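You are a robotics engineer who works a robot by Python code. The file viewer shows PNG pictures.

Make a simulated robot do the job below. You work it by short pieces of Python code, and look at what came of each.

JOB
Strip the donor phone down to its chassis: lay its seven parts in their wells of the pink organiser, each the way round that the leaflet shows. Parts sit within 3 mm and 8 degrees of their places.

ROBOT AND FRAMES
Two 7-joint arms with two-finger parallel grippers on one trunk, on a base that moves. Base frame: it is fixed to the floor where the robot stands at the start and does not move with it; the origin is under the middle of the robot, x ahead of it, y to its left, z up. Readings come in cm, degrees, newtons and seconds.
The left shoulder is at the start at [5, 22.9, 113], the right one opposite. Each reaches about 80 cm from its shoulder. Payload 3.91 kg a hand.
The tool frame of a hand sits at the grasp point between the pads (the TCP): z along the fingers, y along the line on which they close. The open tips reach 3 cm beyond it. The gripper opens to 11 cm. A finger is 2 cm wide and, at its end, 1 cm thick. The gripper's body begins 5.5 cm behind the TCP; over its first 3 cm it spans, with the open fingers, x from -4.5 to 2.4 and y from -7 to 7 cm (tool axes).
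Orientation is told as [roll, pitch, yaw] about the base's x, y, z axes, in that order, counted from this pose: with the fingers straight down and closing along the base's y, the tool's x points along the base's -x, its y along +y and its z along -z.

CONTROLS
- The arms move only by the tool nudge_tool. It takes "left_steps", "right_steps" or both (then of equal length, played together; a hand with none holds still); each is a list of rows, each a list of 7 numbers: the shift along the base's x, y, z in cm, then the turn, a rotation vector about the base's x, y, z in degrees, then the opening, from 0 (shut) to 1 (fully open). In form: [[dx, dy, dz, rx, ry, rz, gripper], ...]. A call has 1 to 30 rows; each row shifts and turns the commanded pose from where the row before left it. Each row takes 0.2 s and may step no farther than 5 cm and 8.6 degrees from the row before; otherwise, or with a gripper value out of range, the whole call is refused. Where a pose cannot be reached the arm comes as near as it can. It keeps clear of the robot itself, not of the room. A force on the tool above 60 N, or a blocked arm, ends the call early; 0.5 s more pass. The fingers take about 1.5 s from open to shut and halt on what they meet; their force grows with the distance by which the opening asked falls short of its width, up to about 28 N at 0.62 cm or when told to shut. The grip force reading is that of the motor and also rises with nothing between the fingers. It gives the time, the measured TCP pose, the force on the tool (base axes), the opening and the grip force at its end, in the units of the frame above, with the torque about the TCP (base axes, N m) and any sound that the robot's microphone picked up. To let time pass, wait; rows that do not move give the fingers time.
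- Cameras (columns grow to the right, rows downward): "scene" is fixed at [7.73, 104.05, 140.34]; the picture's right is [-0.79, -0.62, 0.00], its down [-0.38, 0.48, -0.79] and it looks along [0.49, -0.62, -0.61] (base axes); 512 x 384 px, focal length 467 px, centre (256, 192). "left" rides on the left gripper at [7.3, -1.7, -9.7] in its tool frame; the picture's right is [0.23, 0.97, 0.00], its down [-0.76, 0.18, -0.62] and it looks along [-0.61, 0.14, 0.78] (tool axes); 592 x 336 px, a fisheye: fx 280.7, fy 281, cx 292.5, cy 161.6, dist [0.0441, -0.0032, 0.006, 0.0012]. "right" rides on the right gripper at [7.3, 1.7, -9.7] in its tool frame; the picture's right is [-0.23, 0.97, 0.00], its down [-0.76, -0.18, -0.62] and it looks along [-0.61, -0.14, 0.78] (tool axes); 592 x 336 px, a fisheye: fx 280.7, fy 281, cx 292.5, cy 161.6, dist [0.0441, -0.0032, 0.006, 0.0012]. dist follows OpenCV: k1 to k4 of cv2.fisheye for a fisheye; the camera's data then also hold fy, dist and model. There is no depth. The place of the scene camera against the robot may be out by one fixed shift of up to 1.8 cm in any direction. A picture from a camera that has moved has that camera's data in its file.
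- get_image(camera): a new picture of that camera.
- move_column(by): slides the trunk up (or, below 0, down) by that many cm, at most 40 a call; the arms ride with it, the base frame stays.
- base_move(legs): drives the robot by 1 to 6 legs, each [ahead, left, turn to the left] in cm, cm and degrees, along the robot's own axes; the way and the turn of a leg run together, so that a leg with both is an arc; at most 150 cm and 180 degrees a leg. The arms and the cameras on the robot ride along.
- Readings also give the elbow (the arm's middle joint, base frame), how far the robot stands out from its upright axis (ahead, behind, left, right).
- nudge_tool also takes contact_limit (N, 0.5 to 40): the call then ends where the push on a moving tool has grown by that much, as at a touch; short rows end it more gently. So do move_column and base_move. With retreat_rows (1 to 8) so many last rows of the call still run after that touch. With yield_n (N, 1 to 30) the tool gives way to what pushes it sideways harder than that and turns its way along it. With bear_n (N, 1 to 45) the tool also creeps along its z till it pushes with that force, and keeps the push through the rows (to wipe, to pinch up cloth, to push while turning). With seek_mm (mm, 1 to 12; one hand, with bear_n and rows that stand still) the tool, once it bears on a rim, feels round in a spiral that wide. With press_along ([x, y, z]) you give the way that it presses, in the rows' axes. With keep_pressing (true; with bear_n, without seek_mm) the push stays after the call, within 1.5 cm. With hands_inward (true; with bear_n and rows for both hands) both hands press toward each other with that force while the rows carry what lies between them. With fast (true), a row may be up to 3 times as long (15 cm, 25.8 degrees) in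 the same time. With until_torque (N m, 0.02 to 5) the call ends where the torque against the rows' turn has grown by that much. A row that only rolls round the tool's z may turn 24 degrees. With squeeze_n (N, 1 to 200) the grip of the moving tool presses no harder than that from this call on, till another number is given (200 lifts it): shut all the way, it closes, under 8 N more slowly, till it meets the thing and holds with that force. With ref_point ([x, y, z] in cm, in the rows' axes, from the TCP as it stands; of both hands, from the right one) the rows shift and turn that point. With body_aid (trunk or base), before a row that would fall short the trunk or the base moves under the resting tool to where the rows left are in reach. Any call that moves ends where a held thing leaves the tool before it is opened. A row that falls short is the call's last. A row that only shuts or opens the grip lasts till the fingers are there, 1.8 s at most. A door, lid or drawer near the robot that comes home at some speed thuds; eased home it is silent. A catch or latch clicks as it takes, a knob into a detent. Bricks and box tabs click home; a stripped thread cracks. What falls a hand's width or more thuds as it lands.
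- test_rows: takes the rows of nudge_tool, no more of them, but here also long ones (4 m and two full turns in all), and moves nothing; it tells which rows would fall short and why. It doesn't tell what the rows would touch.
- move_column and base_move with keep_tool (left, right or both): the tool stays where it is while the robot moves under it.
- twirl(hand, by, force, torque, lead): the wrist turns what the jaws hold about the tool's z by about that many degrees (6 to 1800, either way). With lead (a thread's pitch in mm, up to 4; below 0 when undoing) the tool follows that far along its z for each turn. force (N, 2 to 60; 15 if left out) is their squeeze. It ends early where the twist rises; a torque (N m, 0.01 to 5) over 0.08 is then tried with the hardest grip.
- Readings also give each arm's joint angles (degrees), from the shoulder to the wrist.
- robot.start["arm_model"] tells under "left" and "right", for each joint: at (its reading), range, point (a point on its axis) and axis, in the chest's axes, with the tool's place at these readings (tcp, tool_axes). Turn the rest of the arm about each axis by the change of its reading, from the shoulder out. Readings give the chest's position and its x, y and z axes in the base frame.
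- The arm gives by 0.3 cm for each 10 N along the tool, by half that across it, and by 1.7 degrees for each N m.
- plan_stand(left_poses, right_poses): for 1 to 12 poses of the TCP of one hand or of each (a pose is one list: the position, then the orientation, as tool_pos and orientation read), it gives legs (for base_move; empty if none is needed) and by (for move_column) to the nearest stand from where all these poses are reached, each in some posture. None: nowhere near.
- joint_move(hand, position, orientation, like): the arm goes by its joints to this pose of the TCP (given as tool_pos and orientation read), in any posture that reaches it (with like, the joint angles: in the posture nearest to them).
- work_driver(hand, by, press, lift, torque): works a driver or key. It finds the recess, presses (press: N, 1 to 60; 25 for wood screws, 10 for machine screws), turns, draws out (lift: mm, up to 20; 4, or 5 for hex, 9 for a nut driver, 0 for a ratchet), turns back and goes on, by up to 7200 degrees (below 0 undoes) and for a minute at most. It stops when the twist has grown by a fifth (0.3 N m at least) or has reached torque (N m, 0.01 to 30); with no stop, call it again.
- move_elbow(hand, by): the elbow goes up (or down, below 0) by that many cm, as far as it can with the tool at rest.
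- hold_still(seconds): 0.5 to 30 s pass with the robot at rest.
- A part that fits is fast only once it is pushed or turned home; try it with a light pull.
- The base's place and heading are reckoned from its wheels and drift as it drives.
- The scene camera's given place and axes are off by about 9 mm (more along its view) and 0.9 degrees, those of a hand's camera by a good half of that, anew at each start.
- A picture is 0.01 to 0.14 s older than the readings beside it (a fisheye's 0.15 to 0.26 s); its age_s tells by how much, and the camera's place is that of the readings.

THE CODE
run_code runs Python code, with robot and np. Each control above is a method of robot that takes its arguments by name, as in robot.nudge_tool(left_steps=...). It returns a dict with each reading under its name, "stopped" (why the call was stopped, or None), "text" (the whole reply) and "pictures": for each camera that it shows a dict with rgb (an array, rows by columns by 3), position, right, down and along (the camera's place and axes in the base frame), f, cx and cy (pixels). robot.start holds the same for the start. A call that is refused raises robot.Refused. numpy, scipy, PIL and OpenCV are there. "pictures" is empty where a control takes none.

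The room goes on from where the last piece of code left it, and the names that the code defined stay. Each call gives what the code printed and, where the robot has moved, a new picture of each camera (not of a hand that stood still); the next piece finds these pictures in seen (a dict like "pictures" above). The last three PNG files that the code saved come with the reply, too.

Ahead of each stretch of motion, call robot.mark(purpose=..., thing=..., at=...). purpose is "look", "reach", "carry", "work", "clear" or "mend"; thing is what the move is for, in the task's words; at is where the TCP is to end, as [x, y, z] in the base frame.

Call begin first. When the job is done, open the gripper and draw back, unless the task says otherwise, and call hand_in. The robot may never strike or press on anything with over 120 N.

Request:
begin()

```text
The code runs in /workdir/runs/start0.
t: 0.0
left_tool_pos: [28.58, 42.96, 103.72]
left_orientation: [0.1, 0.0, 0.1]
left_wrist_force: [-0.2, 0.1, -0.5]
left_wrist_torque: [0.02, -0.01, -0.02]
left_grip_width: 10.99
left_finger_force: 0.2
left_joint angles: [41.8, 108.9, -31.2, 123.2, 108.3, -92.3, 22.3]
left_elbow: [0.26, 52.81, 120.9]
right_tool_pos: [41.51, 3.58, 111.86]
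right_orientation: [0.0, -0.1, 0.0]
right_wrist_force: [-0.7, 0.5, 0.6]
right_wrist_torque: [-0.01, -0.01, 0.01]
right_grip_width: 11.01
right_finger_force: 0.0
right_joint angles: [101.6, 4.9, -71.2, 82.5, -80.5, 110.8, -98.8]
right_elbow: [35.24, -23.61, 119.8]
trunk travel left (down, up): [-35.0, 15.3]
robot x, y, heading: [-0.07, -0.16, 0.2]
stands out: [46.0, 29.5, 59.3, 30.0]
chest position: [-0.04, 0.04, 112.96]
chest axes: [[1.0, 0.0, 0.0], [0.0, 1.0, 0.0], [0.0, 0.0, 1.0]]
at 0 s; pictures: scene, right, left
```

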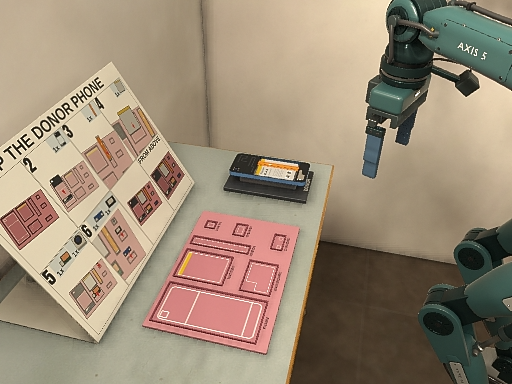

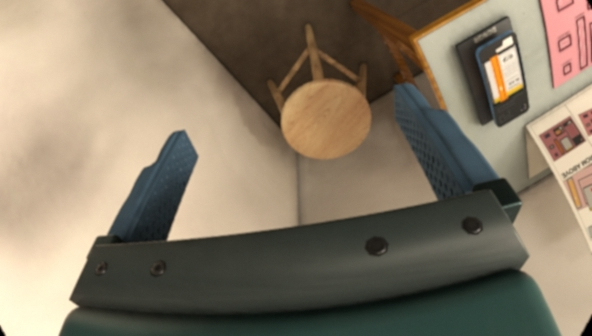

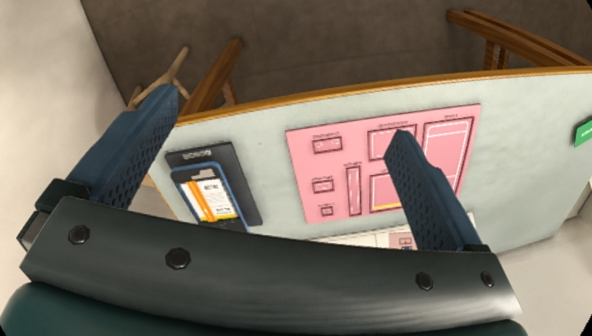

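```python
from PIL import Image
import cv2, json
print(robot.start.keys())
P=robot.start['pictures']
for k,v in P.items():
    print(k,{a:(b if a!='rgb' else b.shape) for a,b in v.items()})
def up(img,box,s,name):
    im=Image.fromarray(img).crop(box)
    im=im.resize((int(im.width*s),int(im.height*s)),Image.LANCZOS); im.save(name); return name
up(P['scene']['rgb'],(0,50,210,350),5,'a.png')
up(P['scene']['rgb'],(130,130,350,370),5,'b.png')
print(robot.start['arm_model'])
print(robot.start['text'])
```

```text
dict_keys(['stopped', 'text', 't', 'left_tool_pos', 'left_orientation', 'left_wrist_force', 'left_wrist_torque', 'left_grip_width', 'left_finger_force', 'left_joint angles', 'left_elbow', 'right_tool_pos', 'right_orientation', 'right_wrist_force', 'right_wrist_torque', 'right_grip_width', 'right_finger_force', 'right_joint angles', 'right_elbow', 'trunk travel left (down, up)', 'robot x, y, heading', 'stands out', 'chest position', 'chest axes', 'pictures', 'arm_model'])
scene {'position': array([  7.73, 104.05, 140.34]), 'right': array([-0.7869, -0.617 ,  0.    ]), 'down': array([-0.3767,  0.4804, -0.7921]), 'along': array([ 0.4887, -0.6233, -0.6104]), 'f': 466.7, 'cx': 256.0, 'cy': 192.0, 'age_s': 0.092, 'rgb': (384, 512, 3)}
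right {'position': array([ 34.24,   5.44, 121.53]), 'right': array([2.278e-01, 9.737e-01, 9.000e-04]), 'down': array([ 0.7613, -0.1787,  0.6233]), 'along': array([ 0.607 , -0.1414, -0.782 ]), 'f': 280.7, 'cx': 292.5, 'cy': 161.6, 'fy': 281.0, 'dist': array([ 0.0441, -0.0032,  0.006 ,  0.0012]), 'model': 'fisheye', 'age_s': 0.176, 'rgb': (336, 592, 3)}
left {'position': array([ 21.45,  41.17, 113.48]), 'right': array([-2.281e-01,  9.736e-01, -5.000e-04]), 'down': array([0.7615, 0.1788, 0.6231]), 'along': array([ 0.6067,  0.1417, -0.7822]), 'f': 280.7, 'cx': 292.5, 'cy': 161.6, 'fy': 281.0, 'dist': array([ 0.0441, -0.0032,  0.006 ,  0.0012]), 'model': 'fisheye', 'age_s': 0.215, 'rgb': (336, 592, 3)}
{'left': {'at': [41.84, 108.86, -31.22, 123.22, 108.28, -92.32, 22.32], 'range': [[-66.0, 170.0], [-23.0, 147.0], [-147.0, 147.0], [2.0, 144.0], [-164.0, 164.0], [-115.0, 115.0], [-172.0, 172.0]], 'point': [[5.0, 16.46, 0.0], [5.0, 22.9, 0.0], [2.99, 31.7, 2.24], [0.24, 52.57, 7.88], [9.82, 50.71, 8.88], [28.69, 42.99, 9.69], [28.68, 42.99, 4.19]], 'axis': [[0.0, -1.0, 0.0], [0.745, 0.0, 0.6671], [0.2156, -0.9463, -0.2408], [0.1536, 0.2764, -0.9487], [-0.9249, 0.3782, -0.0395], [-0.3785, -0.9256, -0.0004], [0.0008, -0.0007, 1.0]], 'slides': [False, False, False, False, False, False, False], 'tcp': [28.67, 43.0, -9.31], 'tool_axes': [[-1.0, -0.0013, 0.0008], [-0.0013, 1.0, 0.0007], [-0.0008, 0.0007, -1.0]]}, 'right': {'at': [101.61, 4.95, -71.16, 82.48, -80.47, 110.85, -98.76], 'range': [[-66.0, 170.0], [-23.0, 147.0], [-147.0, 147.0], [2.0, 144.0], [-164.0, 164.0], [-115.0, 115.0], [-172.0, 172.0]], 'point': [[5.0, -16.46, 0.0], [5.0, -22.9, 0.0], [14.08, -23.7, 1.86], [35.28, -23.69, 6.88], [38.58, -15.24, 10.61], [41.49, 3.6, 17.87], [41.49, 3.6, 12.37]], 'axis': [[0.0, -1.0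, 0.0], [0.2012, 0.0, -0.9796], [0.9759, -0.0862, 0.2004], [-0.2177, -0.3217, 0.9215], [0.1425, 0.9235, 0.3561], [-0.9883, 0.1527, -0.0004], [0.0005, 0.0002, -1.0]], 'slides': [False, False, False, False, False, False, False], 'tcp': [41.5, 3.6, -1.13], 'tool_axes': [[-1.0, 0.0003, -0.0005], [0.0003, 1.0, 0.0002], [0.0005, 0.0002, -1.0]]}}
t: 0.0
left_tool_pos: [28.58, 42.96, 103.72]
left_orientation: [0.1, 0.0, 0.1]
left_wrist_force: [-0.2, 0.1, -0.5]
left_wrist_torque: [0.02, -0.01, -0.02]
left_grip_width: 10.99
left_finger_force: 0.2
left_joint angles: [41.8, 108.9, -31.2, 123.2, 108.3, -92.3, 22.3]
left_elbow: [0.26, 52.81, 120.9]
right_tool_pos: [41.51, 3.58, 111.86]
right_orientation: [0.0, -0.1, 0.0]
right_wrist_force: [-0.7, 0.5, 0.6]
right_wrist_torque: [-0.01, -0.01, 0.01]
right_grip_width: 11.01
right_finger_force: 0.0
right_joint angles: [101.6, 4.9, -71.2, 82.5, -80.5, 110.8, -98.8]
right_elbow: [35.24, -23.61, 119.8]
trunk travel left (down, up): [-35.0, 15.3]
robot x, y, heading: [-0.07, -0.16, 0.2]
stands out: [46.0, 29.5, 59.3, 30.0]
chest position: [-0.04, 0.04, 112.96]
chest axes: [[1.0, 0.0, 0.0], [0.0, 1.0, 0.0], [0.0, 0.0, 1.0]]
at 0 s; pictures: a.png, b.png
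```

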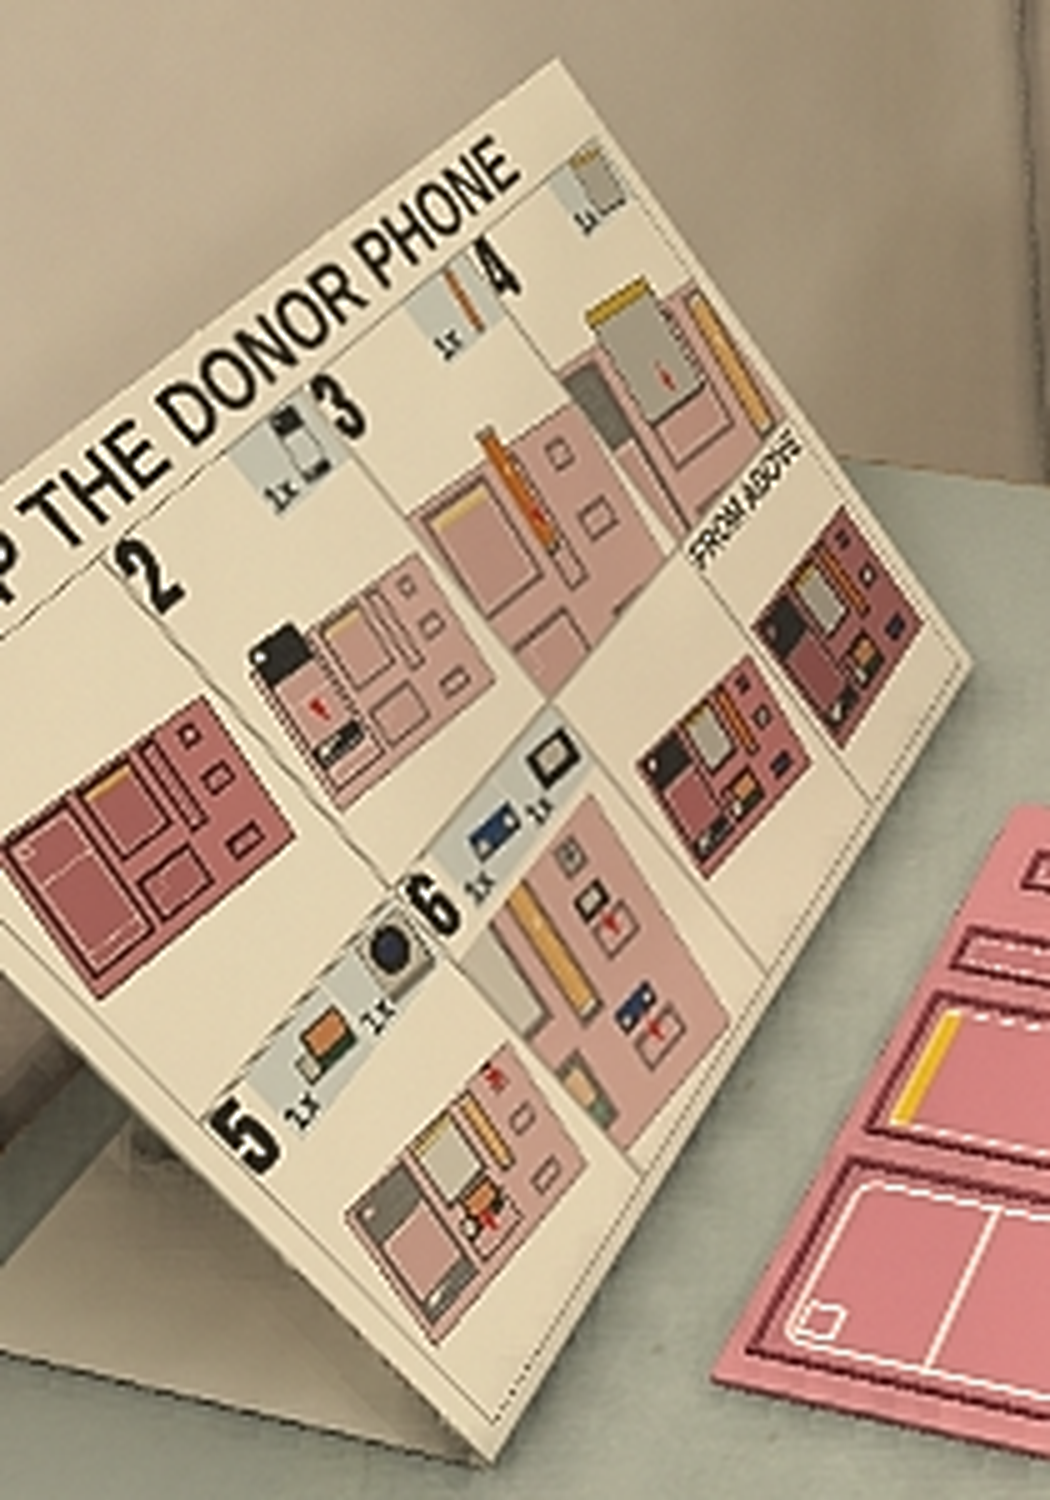

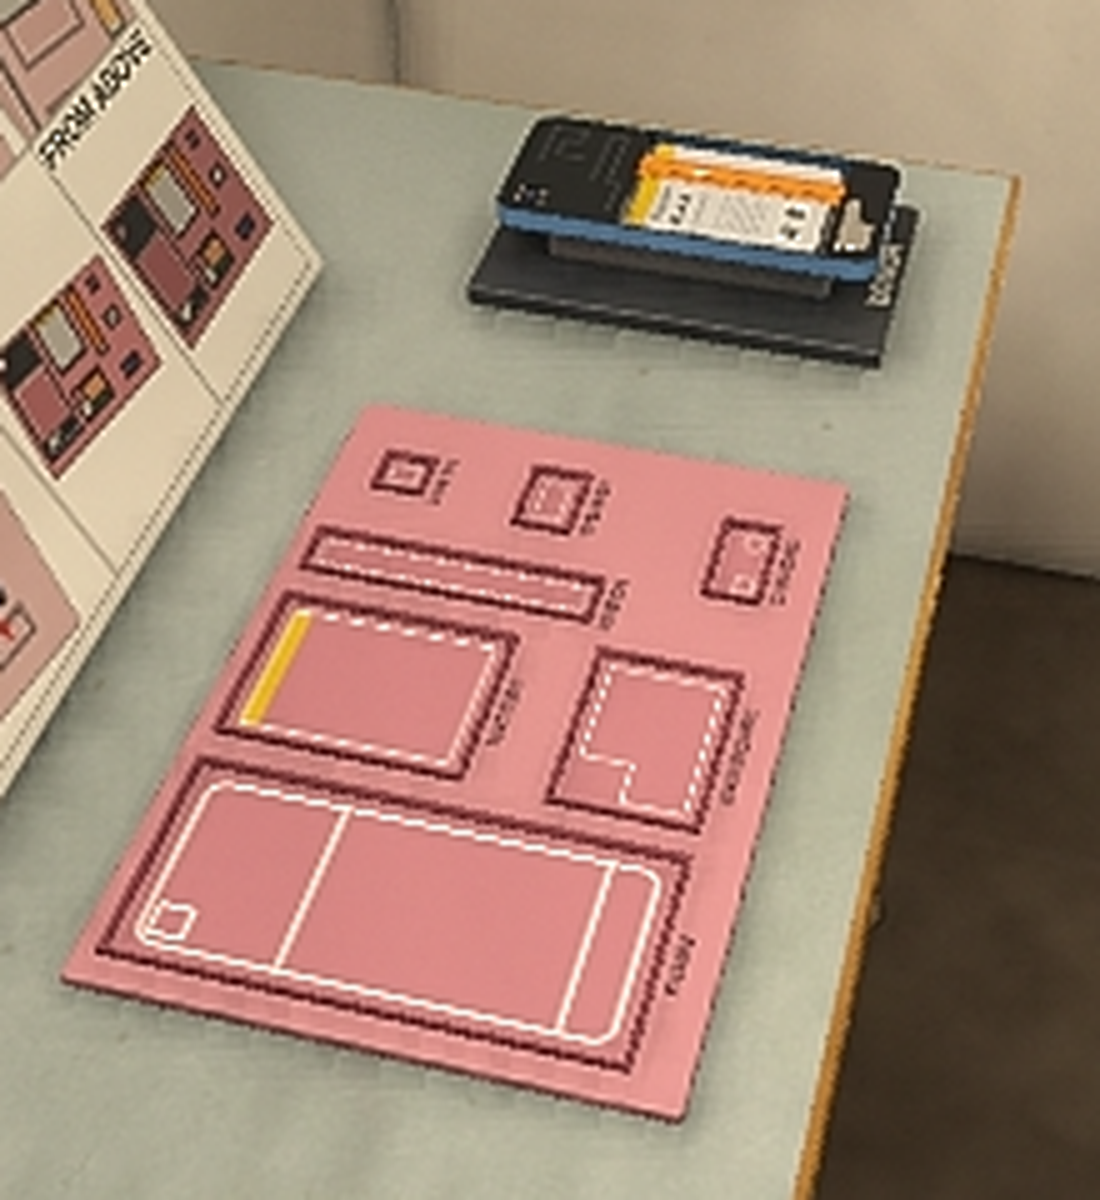

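```python
def ray(c,u,v):
    x=(u-c['cx'])/c['f']; y=(v-c['cy'])/c.get('fy',c['f'])
    if c.get('model')=='fisheye':
        k=c['dist']; td=np.hypot(x,y); t=td
        for _ in range(20):
            t2=t*t
            g=t*(1+k[0]*t2+k[1]*t2**2+k[2]*t2**3+k[3]*t2**4)-td
            dg=1+3*k[0]*t2+5*k[1]*t2**2+7*k[2]*t2**3+9*k[3]*t2**4
            t=t-g/dg
        s=np.sin(t)/max(td,1e-12); d=np.array([x*s,y*s,np.cos(t)])
    else:
        d=np.array([x,y,1.]); d/=np.linalg.norm(d)
    return d[0]*c['right']+d[1]*c['down']+d[2]*c['along']
def proj(c,p):
    p=np.asarray(p,float); q=p-c['position']
    X=q@c['right'];Y=q@c['down'];Z=q@c['along']
    if c.get('model')=='fisheye':
        r=np.hypot(X,Y); t=np.arctan2(r,Z); k=c['dist']; t2=t*t
        td=t*(1+k[0]*t2+k[1]*t2**2+k[2]*t2**3+k[3]*t2**4); s=td/np.maximum(r,1e-12)
        return np.stack([c['cx']+c['f']*X*s,c['cy']+c['fy']*Y*s],-1)
    return np.stack([c['cx']+c['f']*X/Z,c['cy']+c['f']*Y/Z],-1)
def onz(c,u,v,z):
    d=ray(c,u,v); return c['position']+d*(z-c['position'][2])/d[2]
def tri(obs):
    A=np.zeros((3,3));b=np.zeros(3)
    for c,u,v in obs:
        d=ray(c,u,v);M=np.eye(3)-np.outer(d,d);A+=M;b+=M@c['position']
    p=np.linalg.solve(A,b)
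    return p,[np.round(proj(c,p)-[u,v],1) for c,u,v in obs]
up(P['left']['rgb'],(150,80,500,260),4,'a.png')
up(P['right']['rgb'],(400,0,592,260),5,'b.png')
```

```text
at 0 s; pictures: a.png, b.png
```

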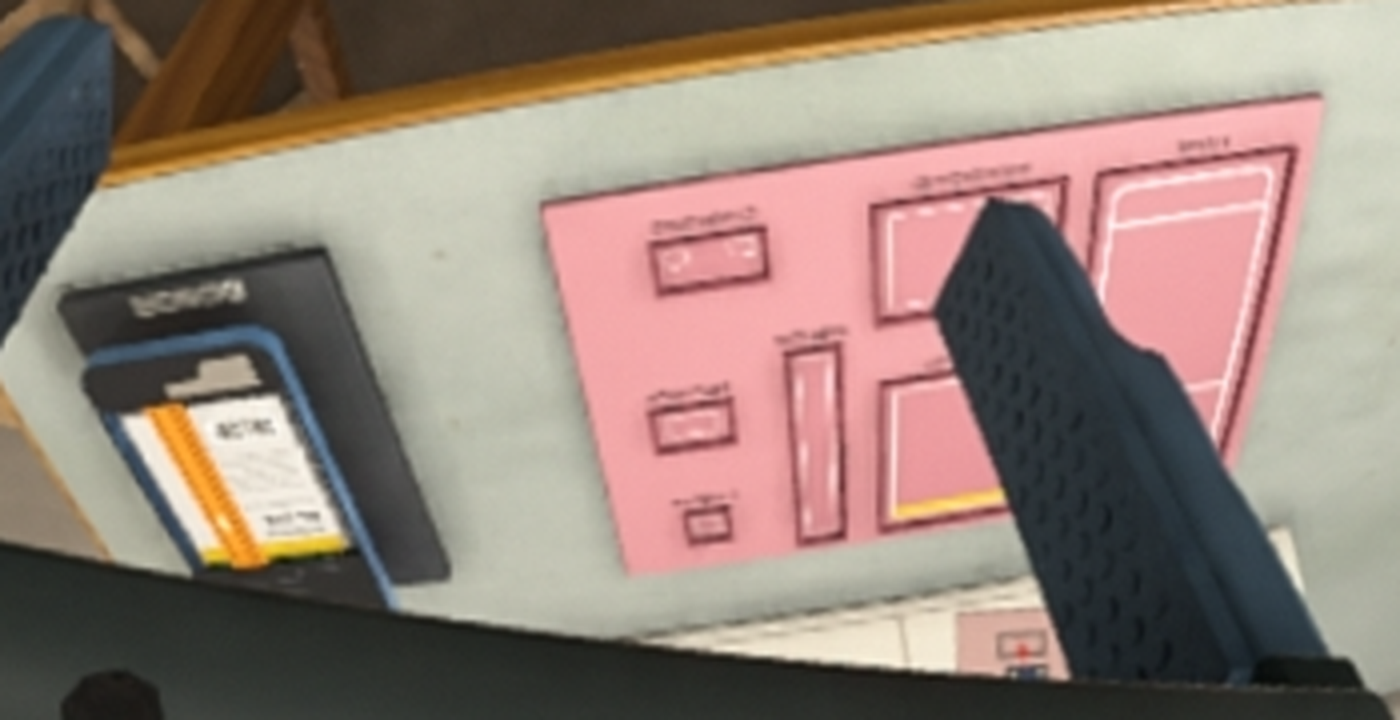

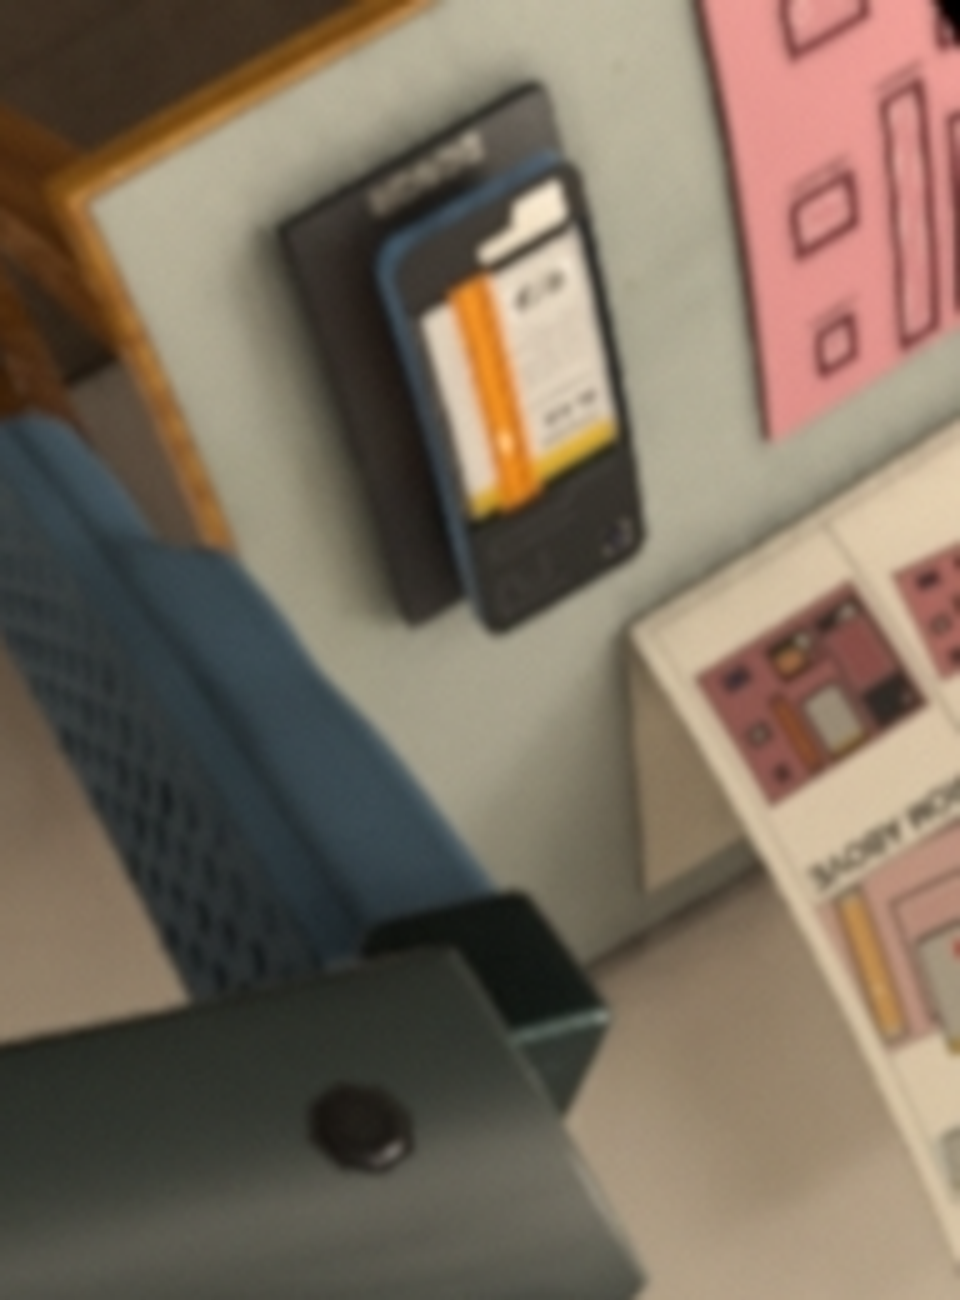

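```python
S,L,R=P['scene'],P['left'],P['right']
def s_(x,y): return (S,130+x/5-.5,130+y/5-.5)
def l_(x,y): return (L,150+x/4-.5,80+y/4-.5)
def r_(x,y): return (R,400+x/5-.5,y/5-.5)
pts={'org_nearR':[s_(850,485),l_(541,207)],
'org_farR':[s_(366,405),l_(626,574),r_(772,440)],
'org_nearL':[s_(685,1115),l_(1322,97)],
'stand_nearL':[s_(881,356),l_(325,250),r_(538,85)],
'stand_nearR':[s_(919,208),l_(60,296),r_(280,232)],
'stand_farL':[s_(468,292),l_(448,578)],
'camwell':[s_(406,473),l_(708,524),r_(837,345)],
'well2':[s_(553,500),l_(692,425),r_(824,214)],
'well3':[s_(742,562),l_(710,261)],
'tablecorner':[s_(1015,178),r_(80,205)],
'cable_near':[s_(843,188),l_(165,407),r_(470,283)],
'cable_far':[s_(645,163),l_(252,566),r_(520,502)],
}
for k,o in pts.items():
    p,e=tri(o); print(k,p.round(2),e)
```

```text
org_nearR [43.06 45.04 79.1 ] [array([0.5, 0.5]), array([-0.1,  0.8])]
org_farR [60.34 53.58 80.26] [array([ 2.3, -1. ]), array([ 3.9, -1.3]), array([-1.3,  2.8])]
org_nearL [30.59 71.94 80.22] [array([2.1, 1.6]), array([-0.6,  2.4])]
stand_nearL [45.42 38.32 80.49] [array([ 3.3, -0.7]), array([4.7, 0.1]), array([-1.4,  3.3])]
stand_nearR [49.76 28.29 80.57] [array([ 3.9, -1. ]), array([5.6, 0. ]), array([-1.3,  3.8])]
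stand_farL [63.19 45.05 79.75] [array([-0.6, -1.6]), array([ 0.7, -1.8])]
camwell [56.07 55.98 80.52] [array([ 1.9, -0.6]), array([ 3. , -0.9]), array([-1.1,  2.3])]
well2 [50.59 53.57 80.43] [array([ 2.4, -0.5]), array([ 3.5, -0.6]), array([-1.3,  2.7])]
well3 [43.58 51.58 79.59] [array([0.4, 0.4]), array([-0.1,  0.6])]
tablecorner [48.59 22.36 78.89] [array([2.1, 1.3]), array([1.2, 3.2])]
cable_near [50.79 33.49 84.1 ] [array([ 3.2, -1.3]), array([ 5.2, -1.5]), array([-1.,  4.])]
cable_far [59.02 37.02 84.  ] [array([ 2.1, -1.9]), array([ 4.5, -2.4]), array([-1. ,  2.9])]
at 0 s; pictures: none, as the robot has not moved
```

```python
ims=[robot.get_image(camera='scene')['pictures']['scene']['rgb'].astype(float) for i in range(6)]
Savg=np.mean(ims,0).clip(0,255).astype(np.uint8)
# leaflet homography from panel corners
def a_(x,y): return [x/5-.5,50+y/5-.5]
src=np.float32([a_(556,60),a_(973,665),a_(492,1463),a_(0,972)])
# three corners + plane
for nm,(x,y) in {'BR':(973,665),'BL':(492,1463)}.items():
    print(nm,onz(S,*a_(x,y),80.3).round(1))
BR=onz(S,*a_(973,665),80.3);BL=onz(S,*a_(492,1463),80.3)
ex=(BR-BL)/np.linalg.norm(BR-BL)
d=ray(S,*a_(556,60)); t=((BR-S['position'])@ex)/(d@ex); TR=S['position']+t*d; print('TR',TR.round(1),np.linalg.norm(TR-BR),np.linalg.norm(BR-BL))
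ey=(TR-BR)/np.linalg.norm(TR-BR)
def rect(c,o,e1,e2,w,h,ppc,img=None,interp=cv2.INTER_CUBIC):
    # o: top-left; e1: picture right; e2: picture down
    U,V=np.meshgrid((np.arange(int(w*ppc))+.5)/ppc,(np.arange(int(h*ppc))+.5)/ppc)
    Pp=o+U[...,None]*e1+V[...,None]*e2
    uv=proj(c,Pp).astype(np.float32)
    return cv2.remap(c['rgb'] if img is None else img,uv[...,0],uv[...,1],interp)
W=np.linalg.norm(BR-BL);H=np.linalg.norm(TR-BR)
Image.fromarray(rect(S,BL+H*ey,ex,-ey,W,H,36,Savg,cv2.INTER_LANCZOS4)).save('a.png')
print(ex,ey)
```

```text
BR [68.4 48.4 80.3]
BL [51.7 86.  80.3]
TR [ 81.7  54.2 106.1] 29.559318061880408 41.195125533132284
[ 4.05055432e-01 -9.14292129e-01 -3.44964472e-16] [0.44770011 0.19834291 0.87190865]
at 0 s; pictures: a.png
```

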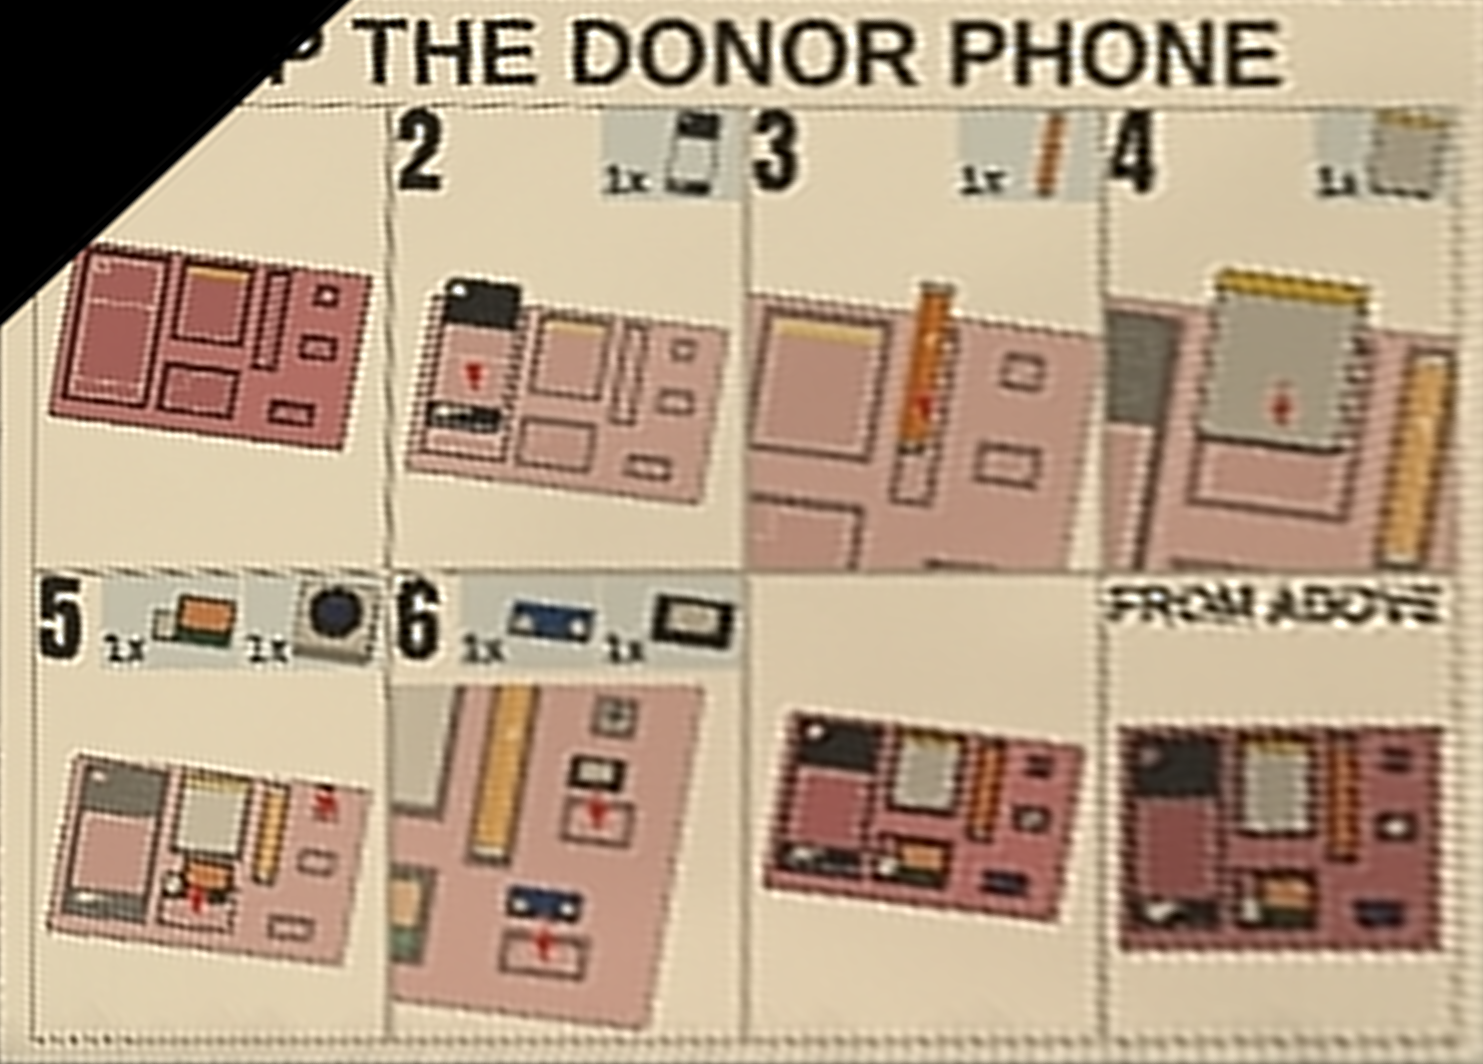

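```python
TH=np.radians(24.0); nv=np.array([np.cos(TH),np.sin(TH),0]); tv=np.array([-np.sin(TH),np.cos(TH),0]); zv=np.array([0,0,1.])
def ntz(n,t,z): return n*nv+t*tv+z*zv
def to_nt(p): p=np.asarray(p); return np.array([p@nv,p@tv,p[2]])
from PIL import ImageDraw
def ortho(c,n0,n1,t0,t1,z,ppc,img=None,grid=1,name=None):
    # picture up = +n, picture left = +t
    a=rect(c,ntz(n1,t1,z),-tv,-nv,t1-t0,n1-n0,ppc,img)
    im=Image.fromarray(a)
    if grid:
        d=ImageDraw.Draw(im)
        for n in np.arange(np.ceil(n0/grid)*grid,n1,grid):
            y=(n1-n)*ppc; d.line([(0,y),(12,y)],fill=(255,0,0)); d.text((14,y-5),'%g'%n,fill=(255,0,0))
        for t in np.arange(np.ceil(t0/grid)*grid,t1,grid):
            x=(t1-t)*ppc; d.line([(x,0),(x,12)],fill=(255,0,0)); d.text((x-5,14),'%g'%t,fill=(255,0,0))
    if name: im.save(name)
    return im
ortho(S,52,84,-2,58,80.4,24,Savg,2,'a.png')
ortho(L,52,84,-2,58,80.4,24,None,2,'b.png')
ortho(S,56,78,2,18,83.8,50,Savg,1,'c.png')
```

```text
at 0 s; pictures: a.png, b.png, c.png
```

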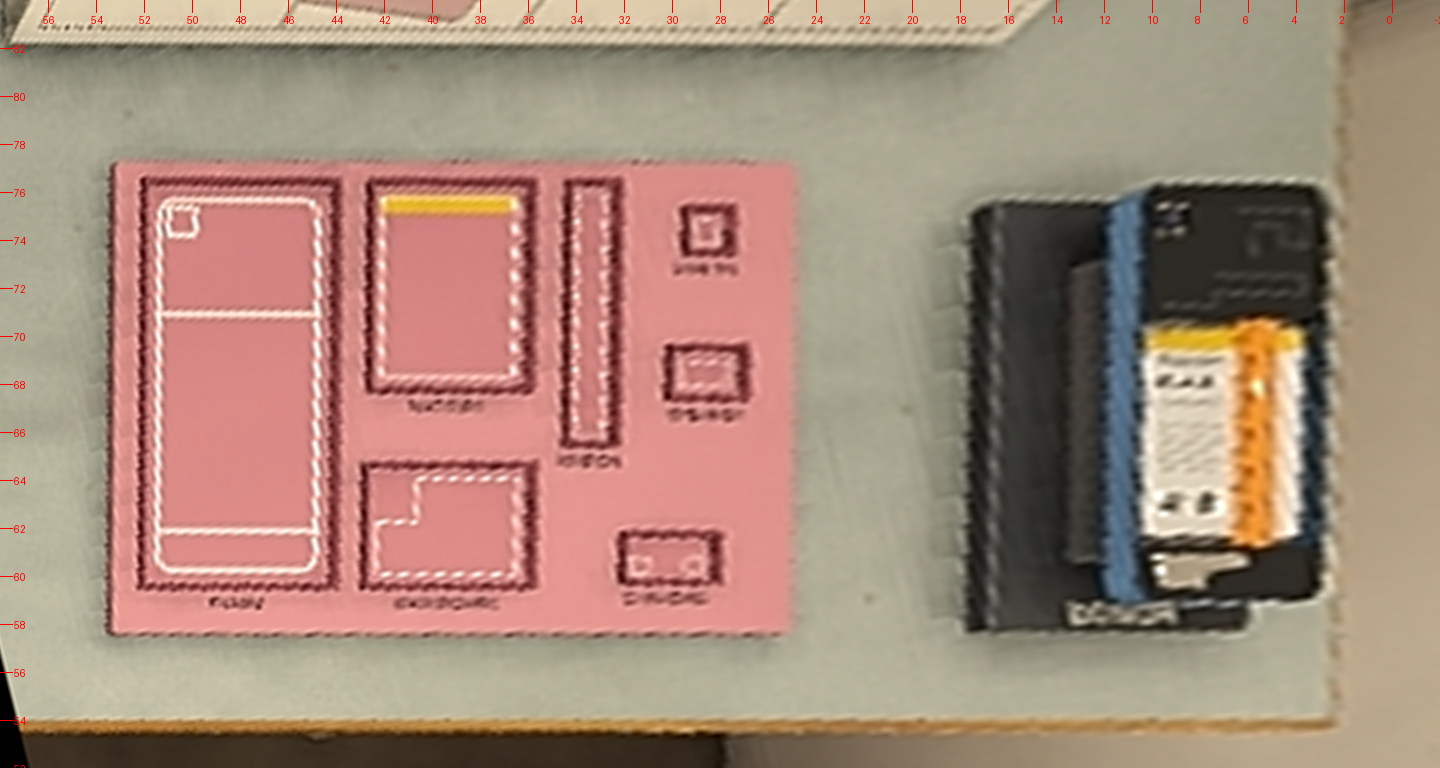

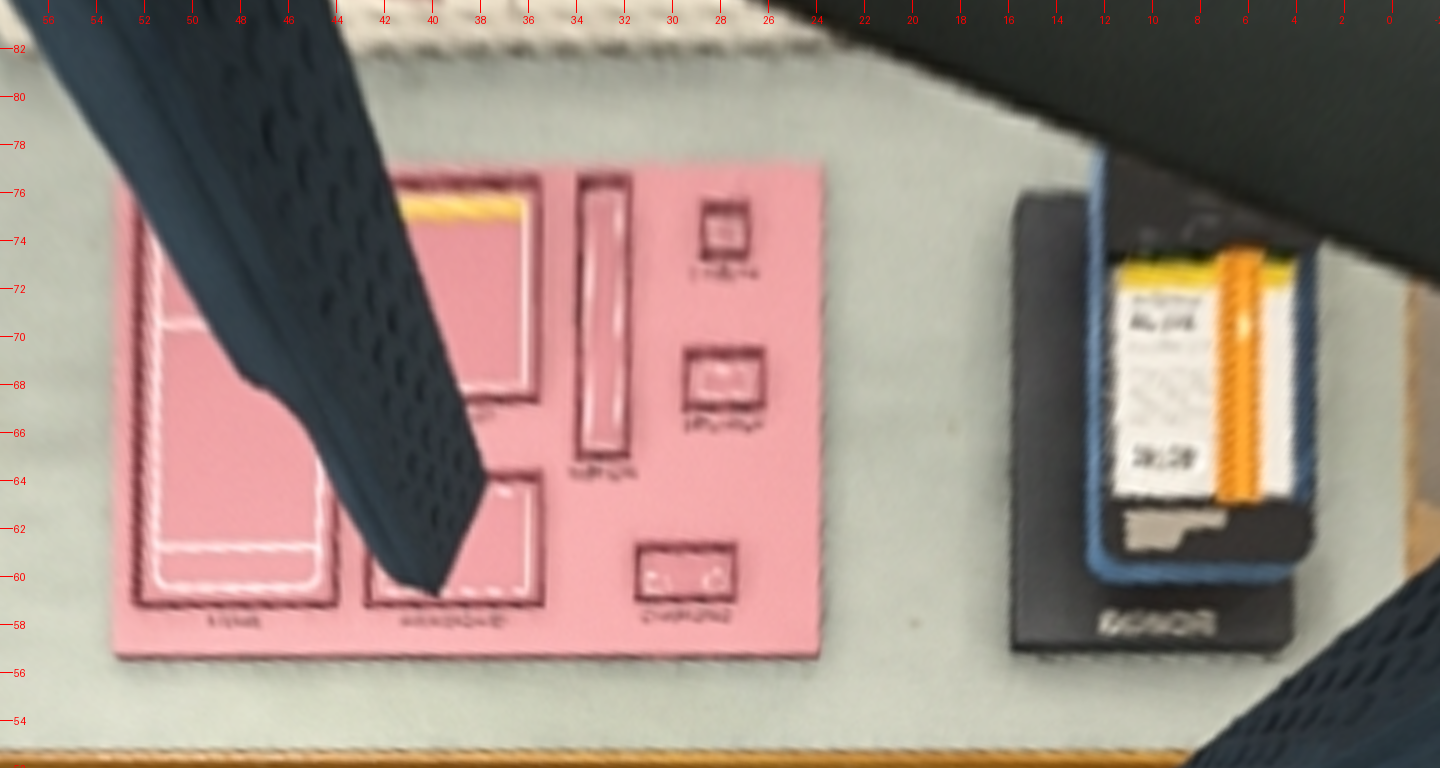

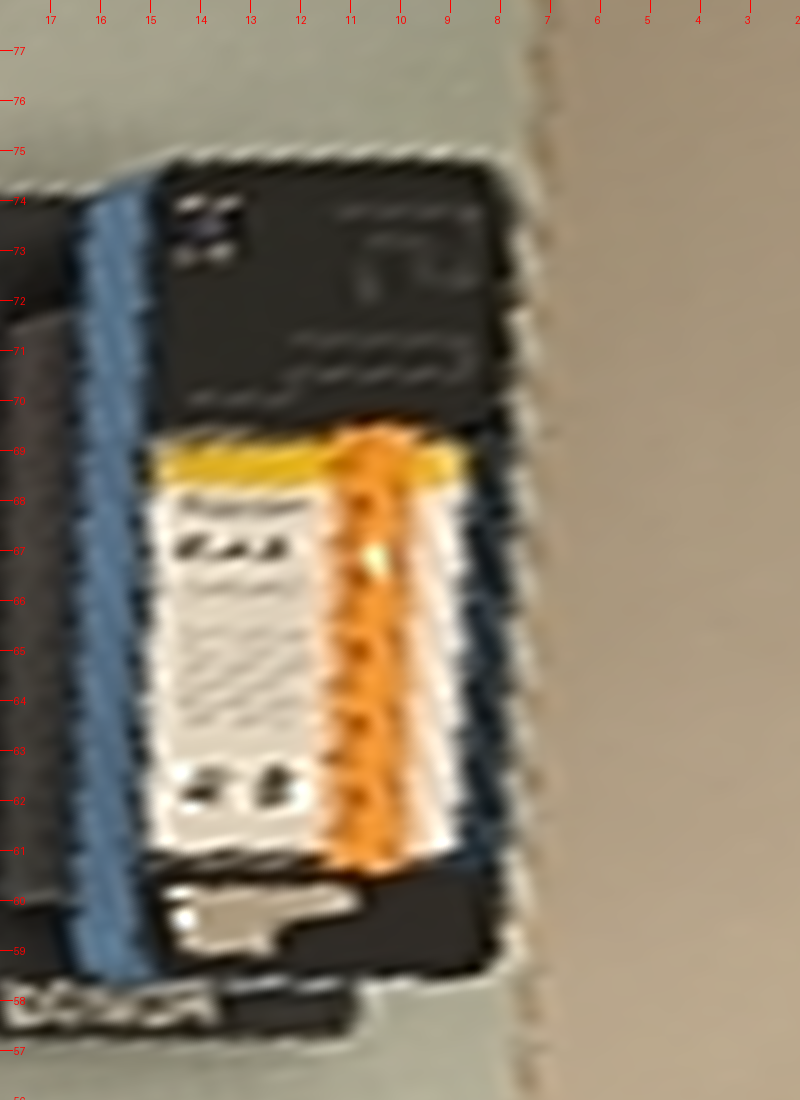

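```python
poses=[list(ntz(n,t,z))+[0,0,24] for n,t,z in [(67,11,86),(74,13,86),(59,11,86),(68,48,83),(72,39,83),(74.5,28,83),(60,29.5,83),(74.5,28,95),(68,48,95),(67,11,98)]]
r=robot.plan_stand(left_poses=poses); print(r['text'])
poses=[list(ntz(n,t,z))+[0,0,y] for n,t,z in [(74,13,86),(59,11,86),(74.5,28,83),(60,29.5,83),(62,39,83)] for y in (114,-66)]
r=robot.plan_stand(left_poses=poses); print(r['text'])
up(Savg,(340,0,512,200),6,'a.png')
up(L['rgb'],(0,60,300,336),4,'b.png')
```

```text
legs: [[15.0, 7.5, 0.0]]
by: 0.0
legs: [[15.0, 7.5, 0.0]]
by: 0.0
at 0 s; pictures: scene, a.png, b.png
```

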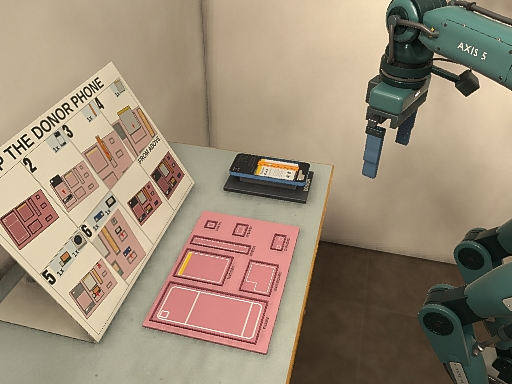

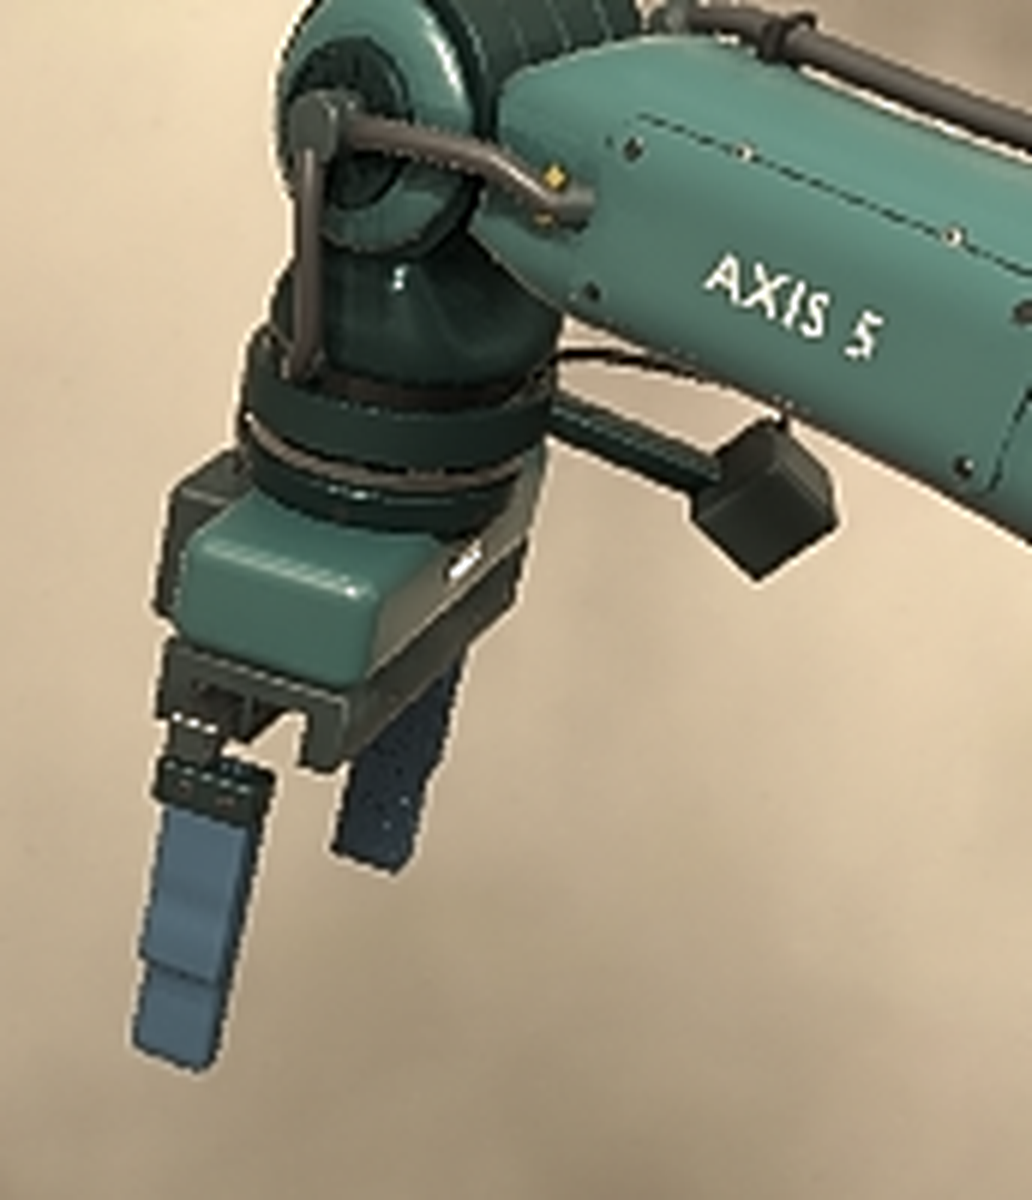

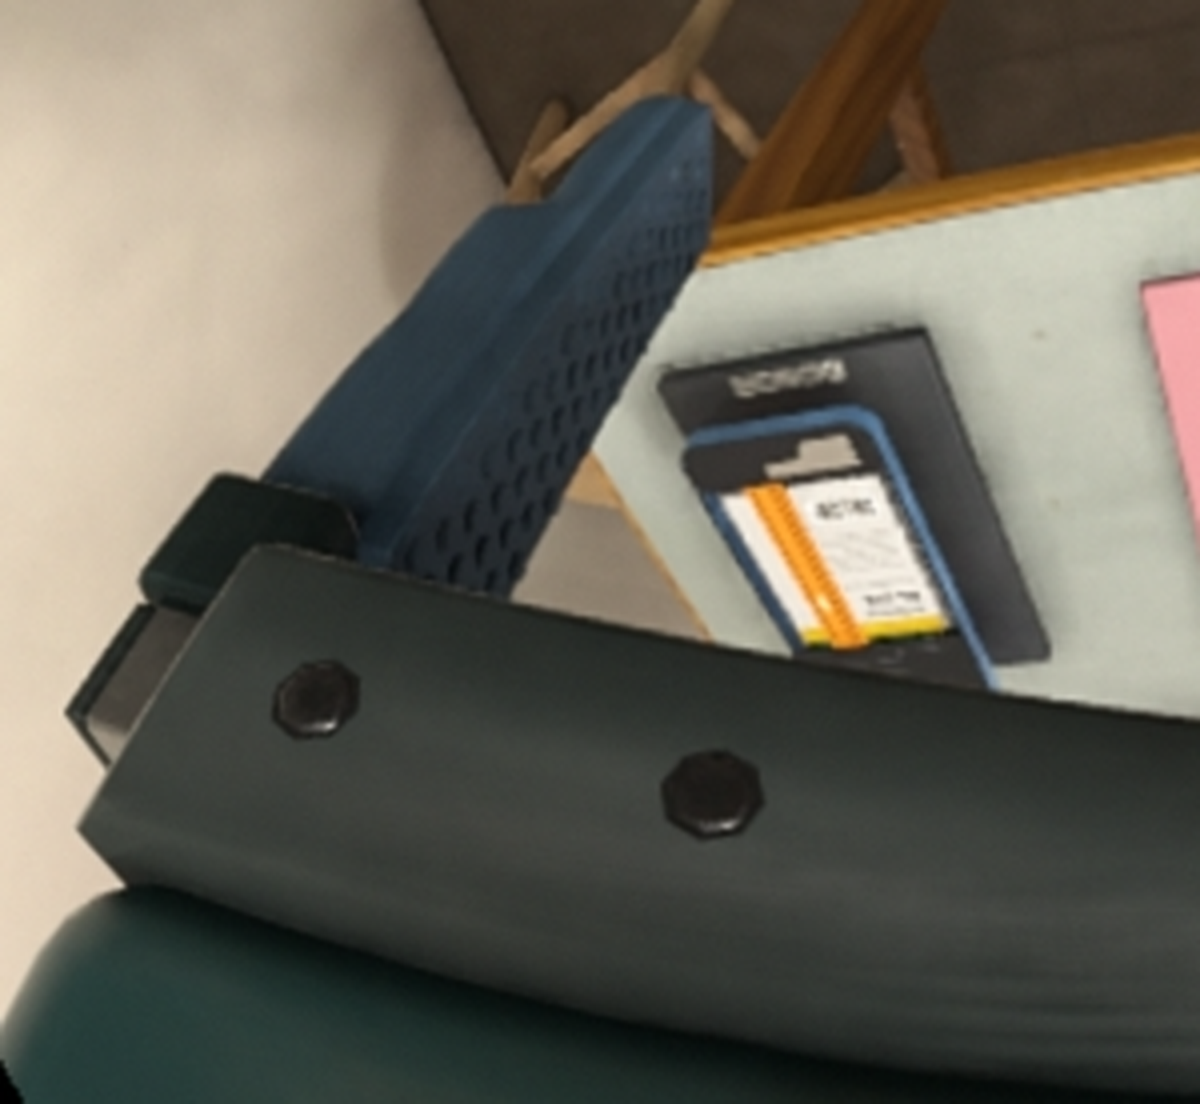

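```python
for nm,c,u,v in [('legR foot L',L,234,42),('legR foot R',R,357,4),('legL foot',L,452,16),('stool foot R',R,309,27),('stool foot2',R,270,82),('stool3',R,362,66)]:
    p=onz(c,u,v,0); print(nm,p.round(1),to_nt(p).round(1))
up(L['rgb'],(100,0,592,140),3,'a.png')
up(R['rgb'],(240,0,480,170),4,'b.png')
```

```text
legR foot L [54.5 24.5  0. ] [59.8  0.2  0. ]
legR foot R [53.6 28.4  0. ] [60.5  4.1  0. ]
legL foot [ 18.7 108.8   0. ] [61.3 91.8  0. ]
stool foot R [59.6  6.7  0. ] [ 57.2 -18.1   0. ]
stool foot2 [ 80.6 -16.   -0. ] [ 67.1 -47.3  -0. ]
stool3 [81.8 26.8  0. ] [85.6 -8.8  0. ]
at 0 s; pictures: a.png, b.png
```

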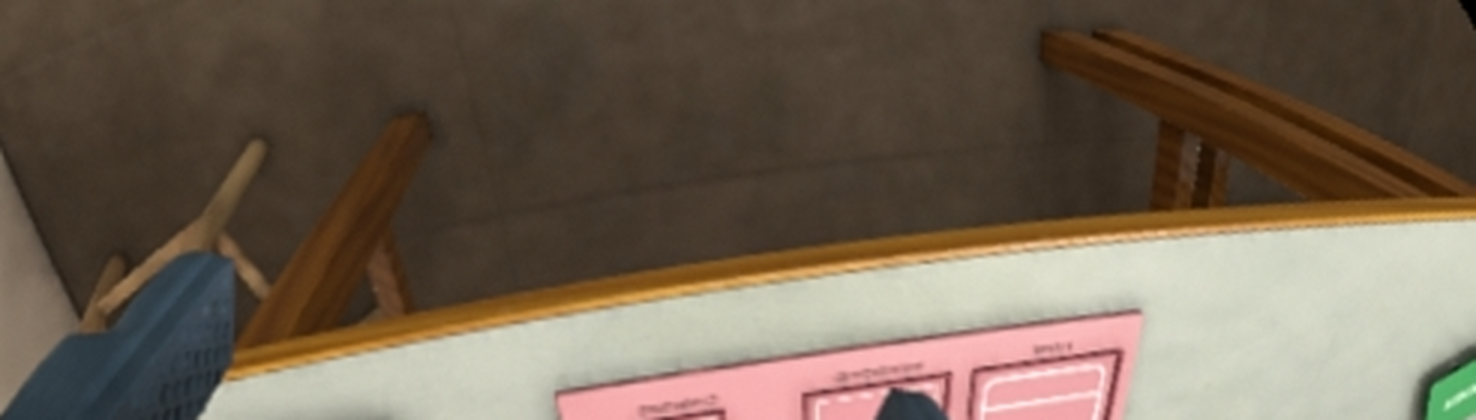

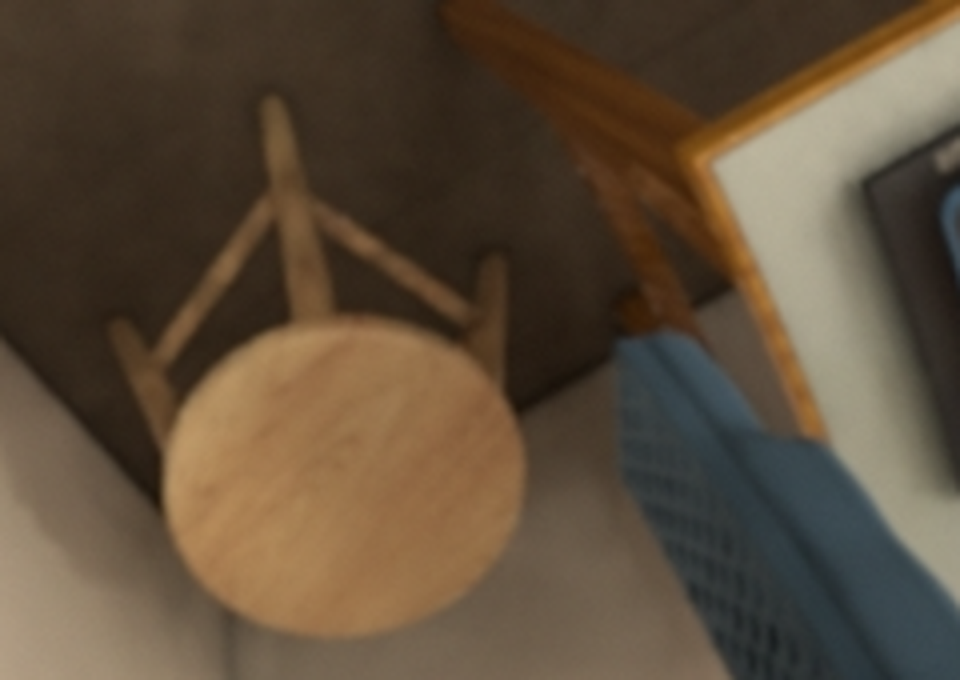

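```python
robot.mark(purpose='reach',thing='the donor phone and the pink organiser',at=[41.6,51.0,103.7])
r=robot.base_move(legs=[[13,8,0]]); print(r['text'])
LOG=[]
def grab(cam='left',n=3):
    rs=[robot.get_image(camera=cam) for i in range(n)]
    c=dict(rs[-1]['pictures'][cam]); c['rgb']=np.mean([x['pictures'][cam]['rgb'].astype(float) for x in rs],0).round().astype(np.uint8)
    c['read']={k:v for k,v in rs[-1].items() if k!='pictures'}
    return c
V={}
V['L1']=grab('left');V['R1']=grab('right');V['S1']=grab('scene')
print(V['L1']['read'])
Image.fromarray(V['L1']['rgb']).resize((1480,840),Image.LANCZOS).save('a.png')
```

```text
t: 1.7
left_tool_pos: [41.33, 51.18, 103.63]
left_orientation: [0.0, 0.1, 0.3]
left_wrist_force: [0.1, 0.0, 0.0]
left_wrist_torque: [0.02, 0.02, 0.0]
left_grip_width: 10.99
left_finger_force: 0.3
left_joint angles: [41.8, 108.9, -31.2, 123.2, 108.3, -92.3, 22.3]
left_elbow: [12.81, 60.36, 120.97]
right_tool_pos: [54.33, 11.81, 111.83]
right_orientation: [0.0, -0.1, 0.2]
right_wrist_force: [-0.2, 0.3, -0.2]
right_wrist_torque: [-0.03, -0.02, 0.01]
right_grip_width: 11.01
right_finger_force: 0.1
right_joint angles: [101.6, 4.9, -71.2, 82.5, -80.5, 110.8, -98.8]
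right_elbow: [48.23, -15.41, 119.61]
trunk travel left (down, up): [-35.0, 15.3]
robot x, y, heading: [12.68, 8.05, 0.4]
stands out: [46.0, 29.5, 59.3, 30.0]
chest position: [12.87, 7.91, 112.97]
chest axes: [[1.0, 0.0062, -0.0003], [-0.0062, 1.0, -0.0002], [0.0003, 0.0002, 1.0]]
{'stopped': None, 'text': 'taken', 'taken': ''}
at 2 s; pictures: scene, right, left, a.png
```

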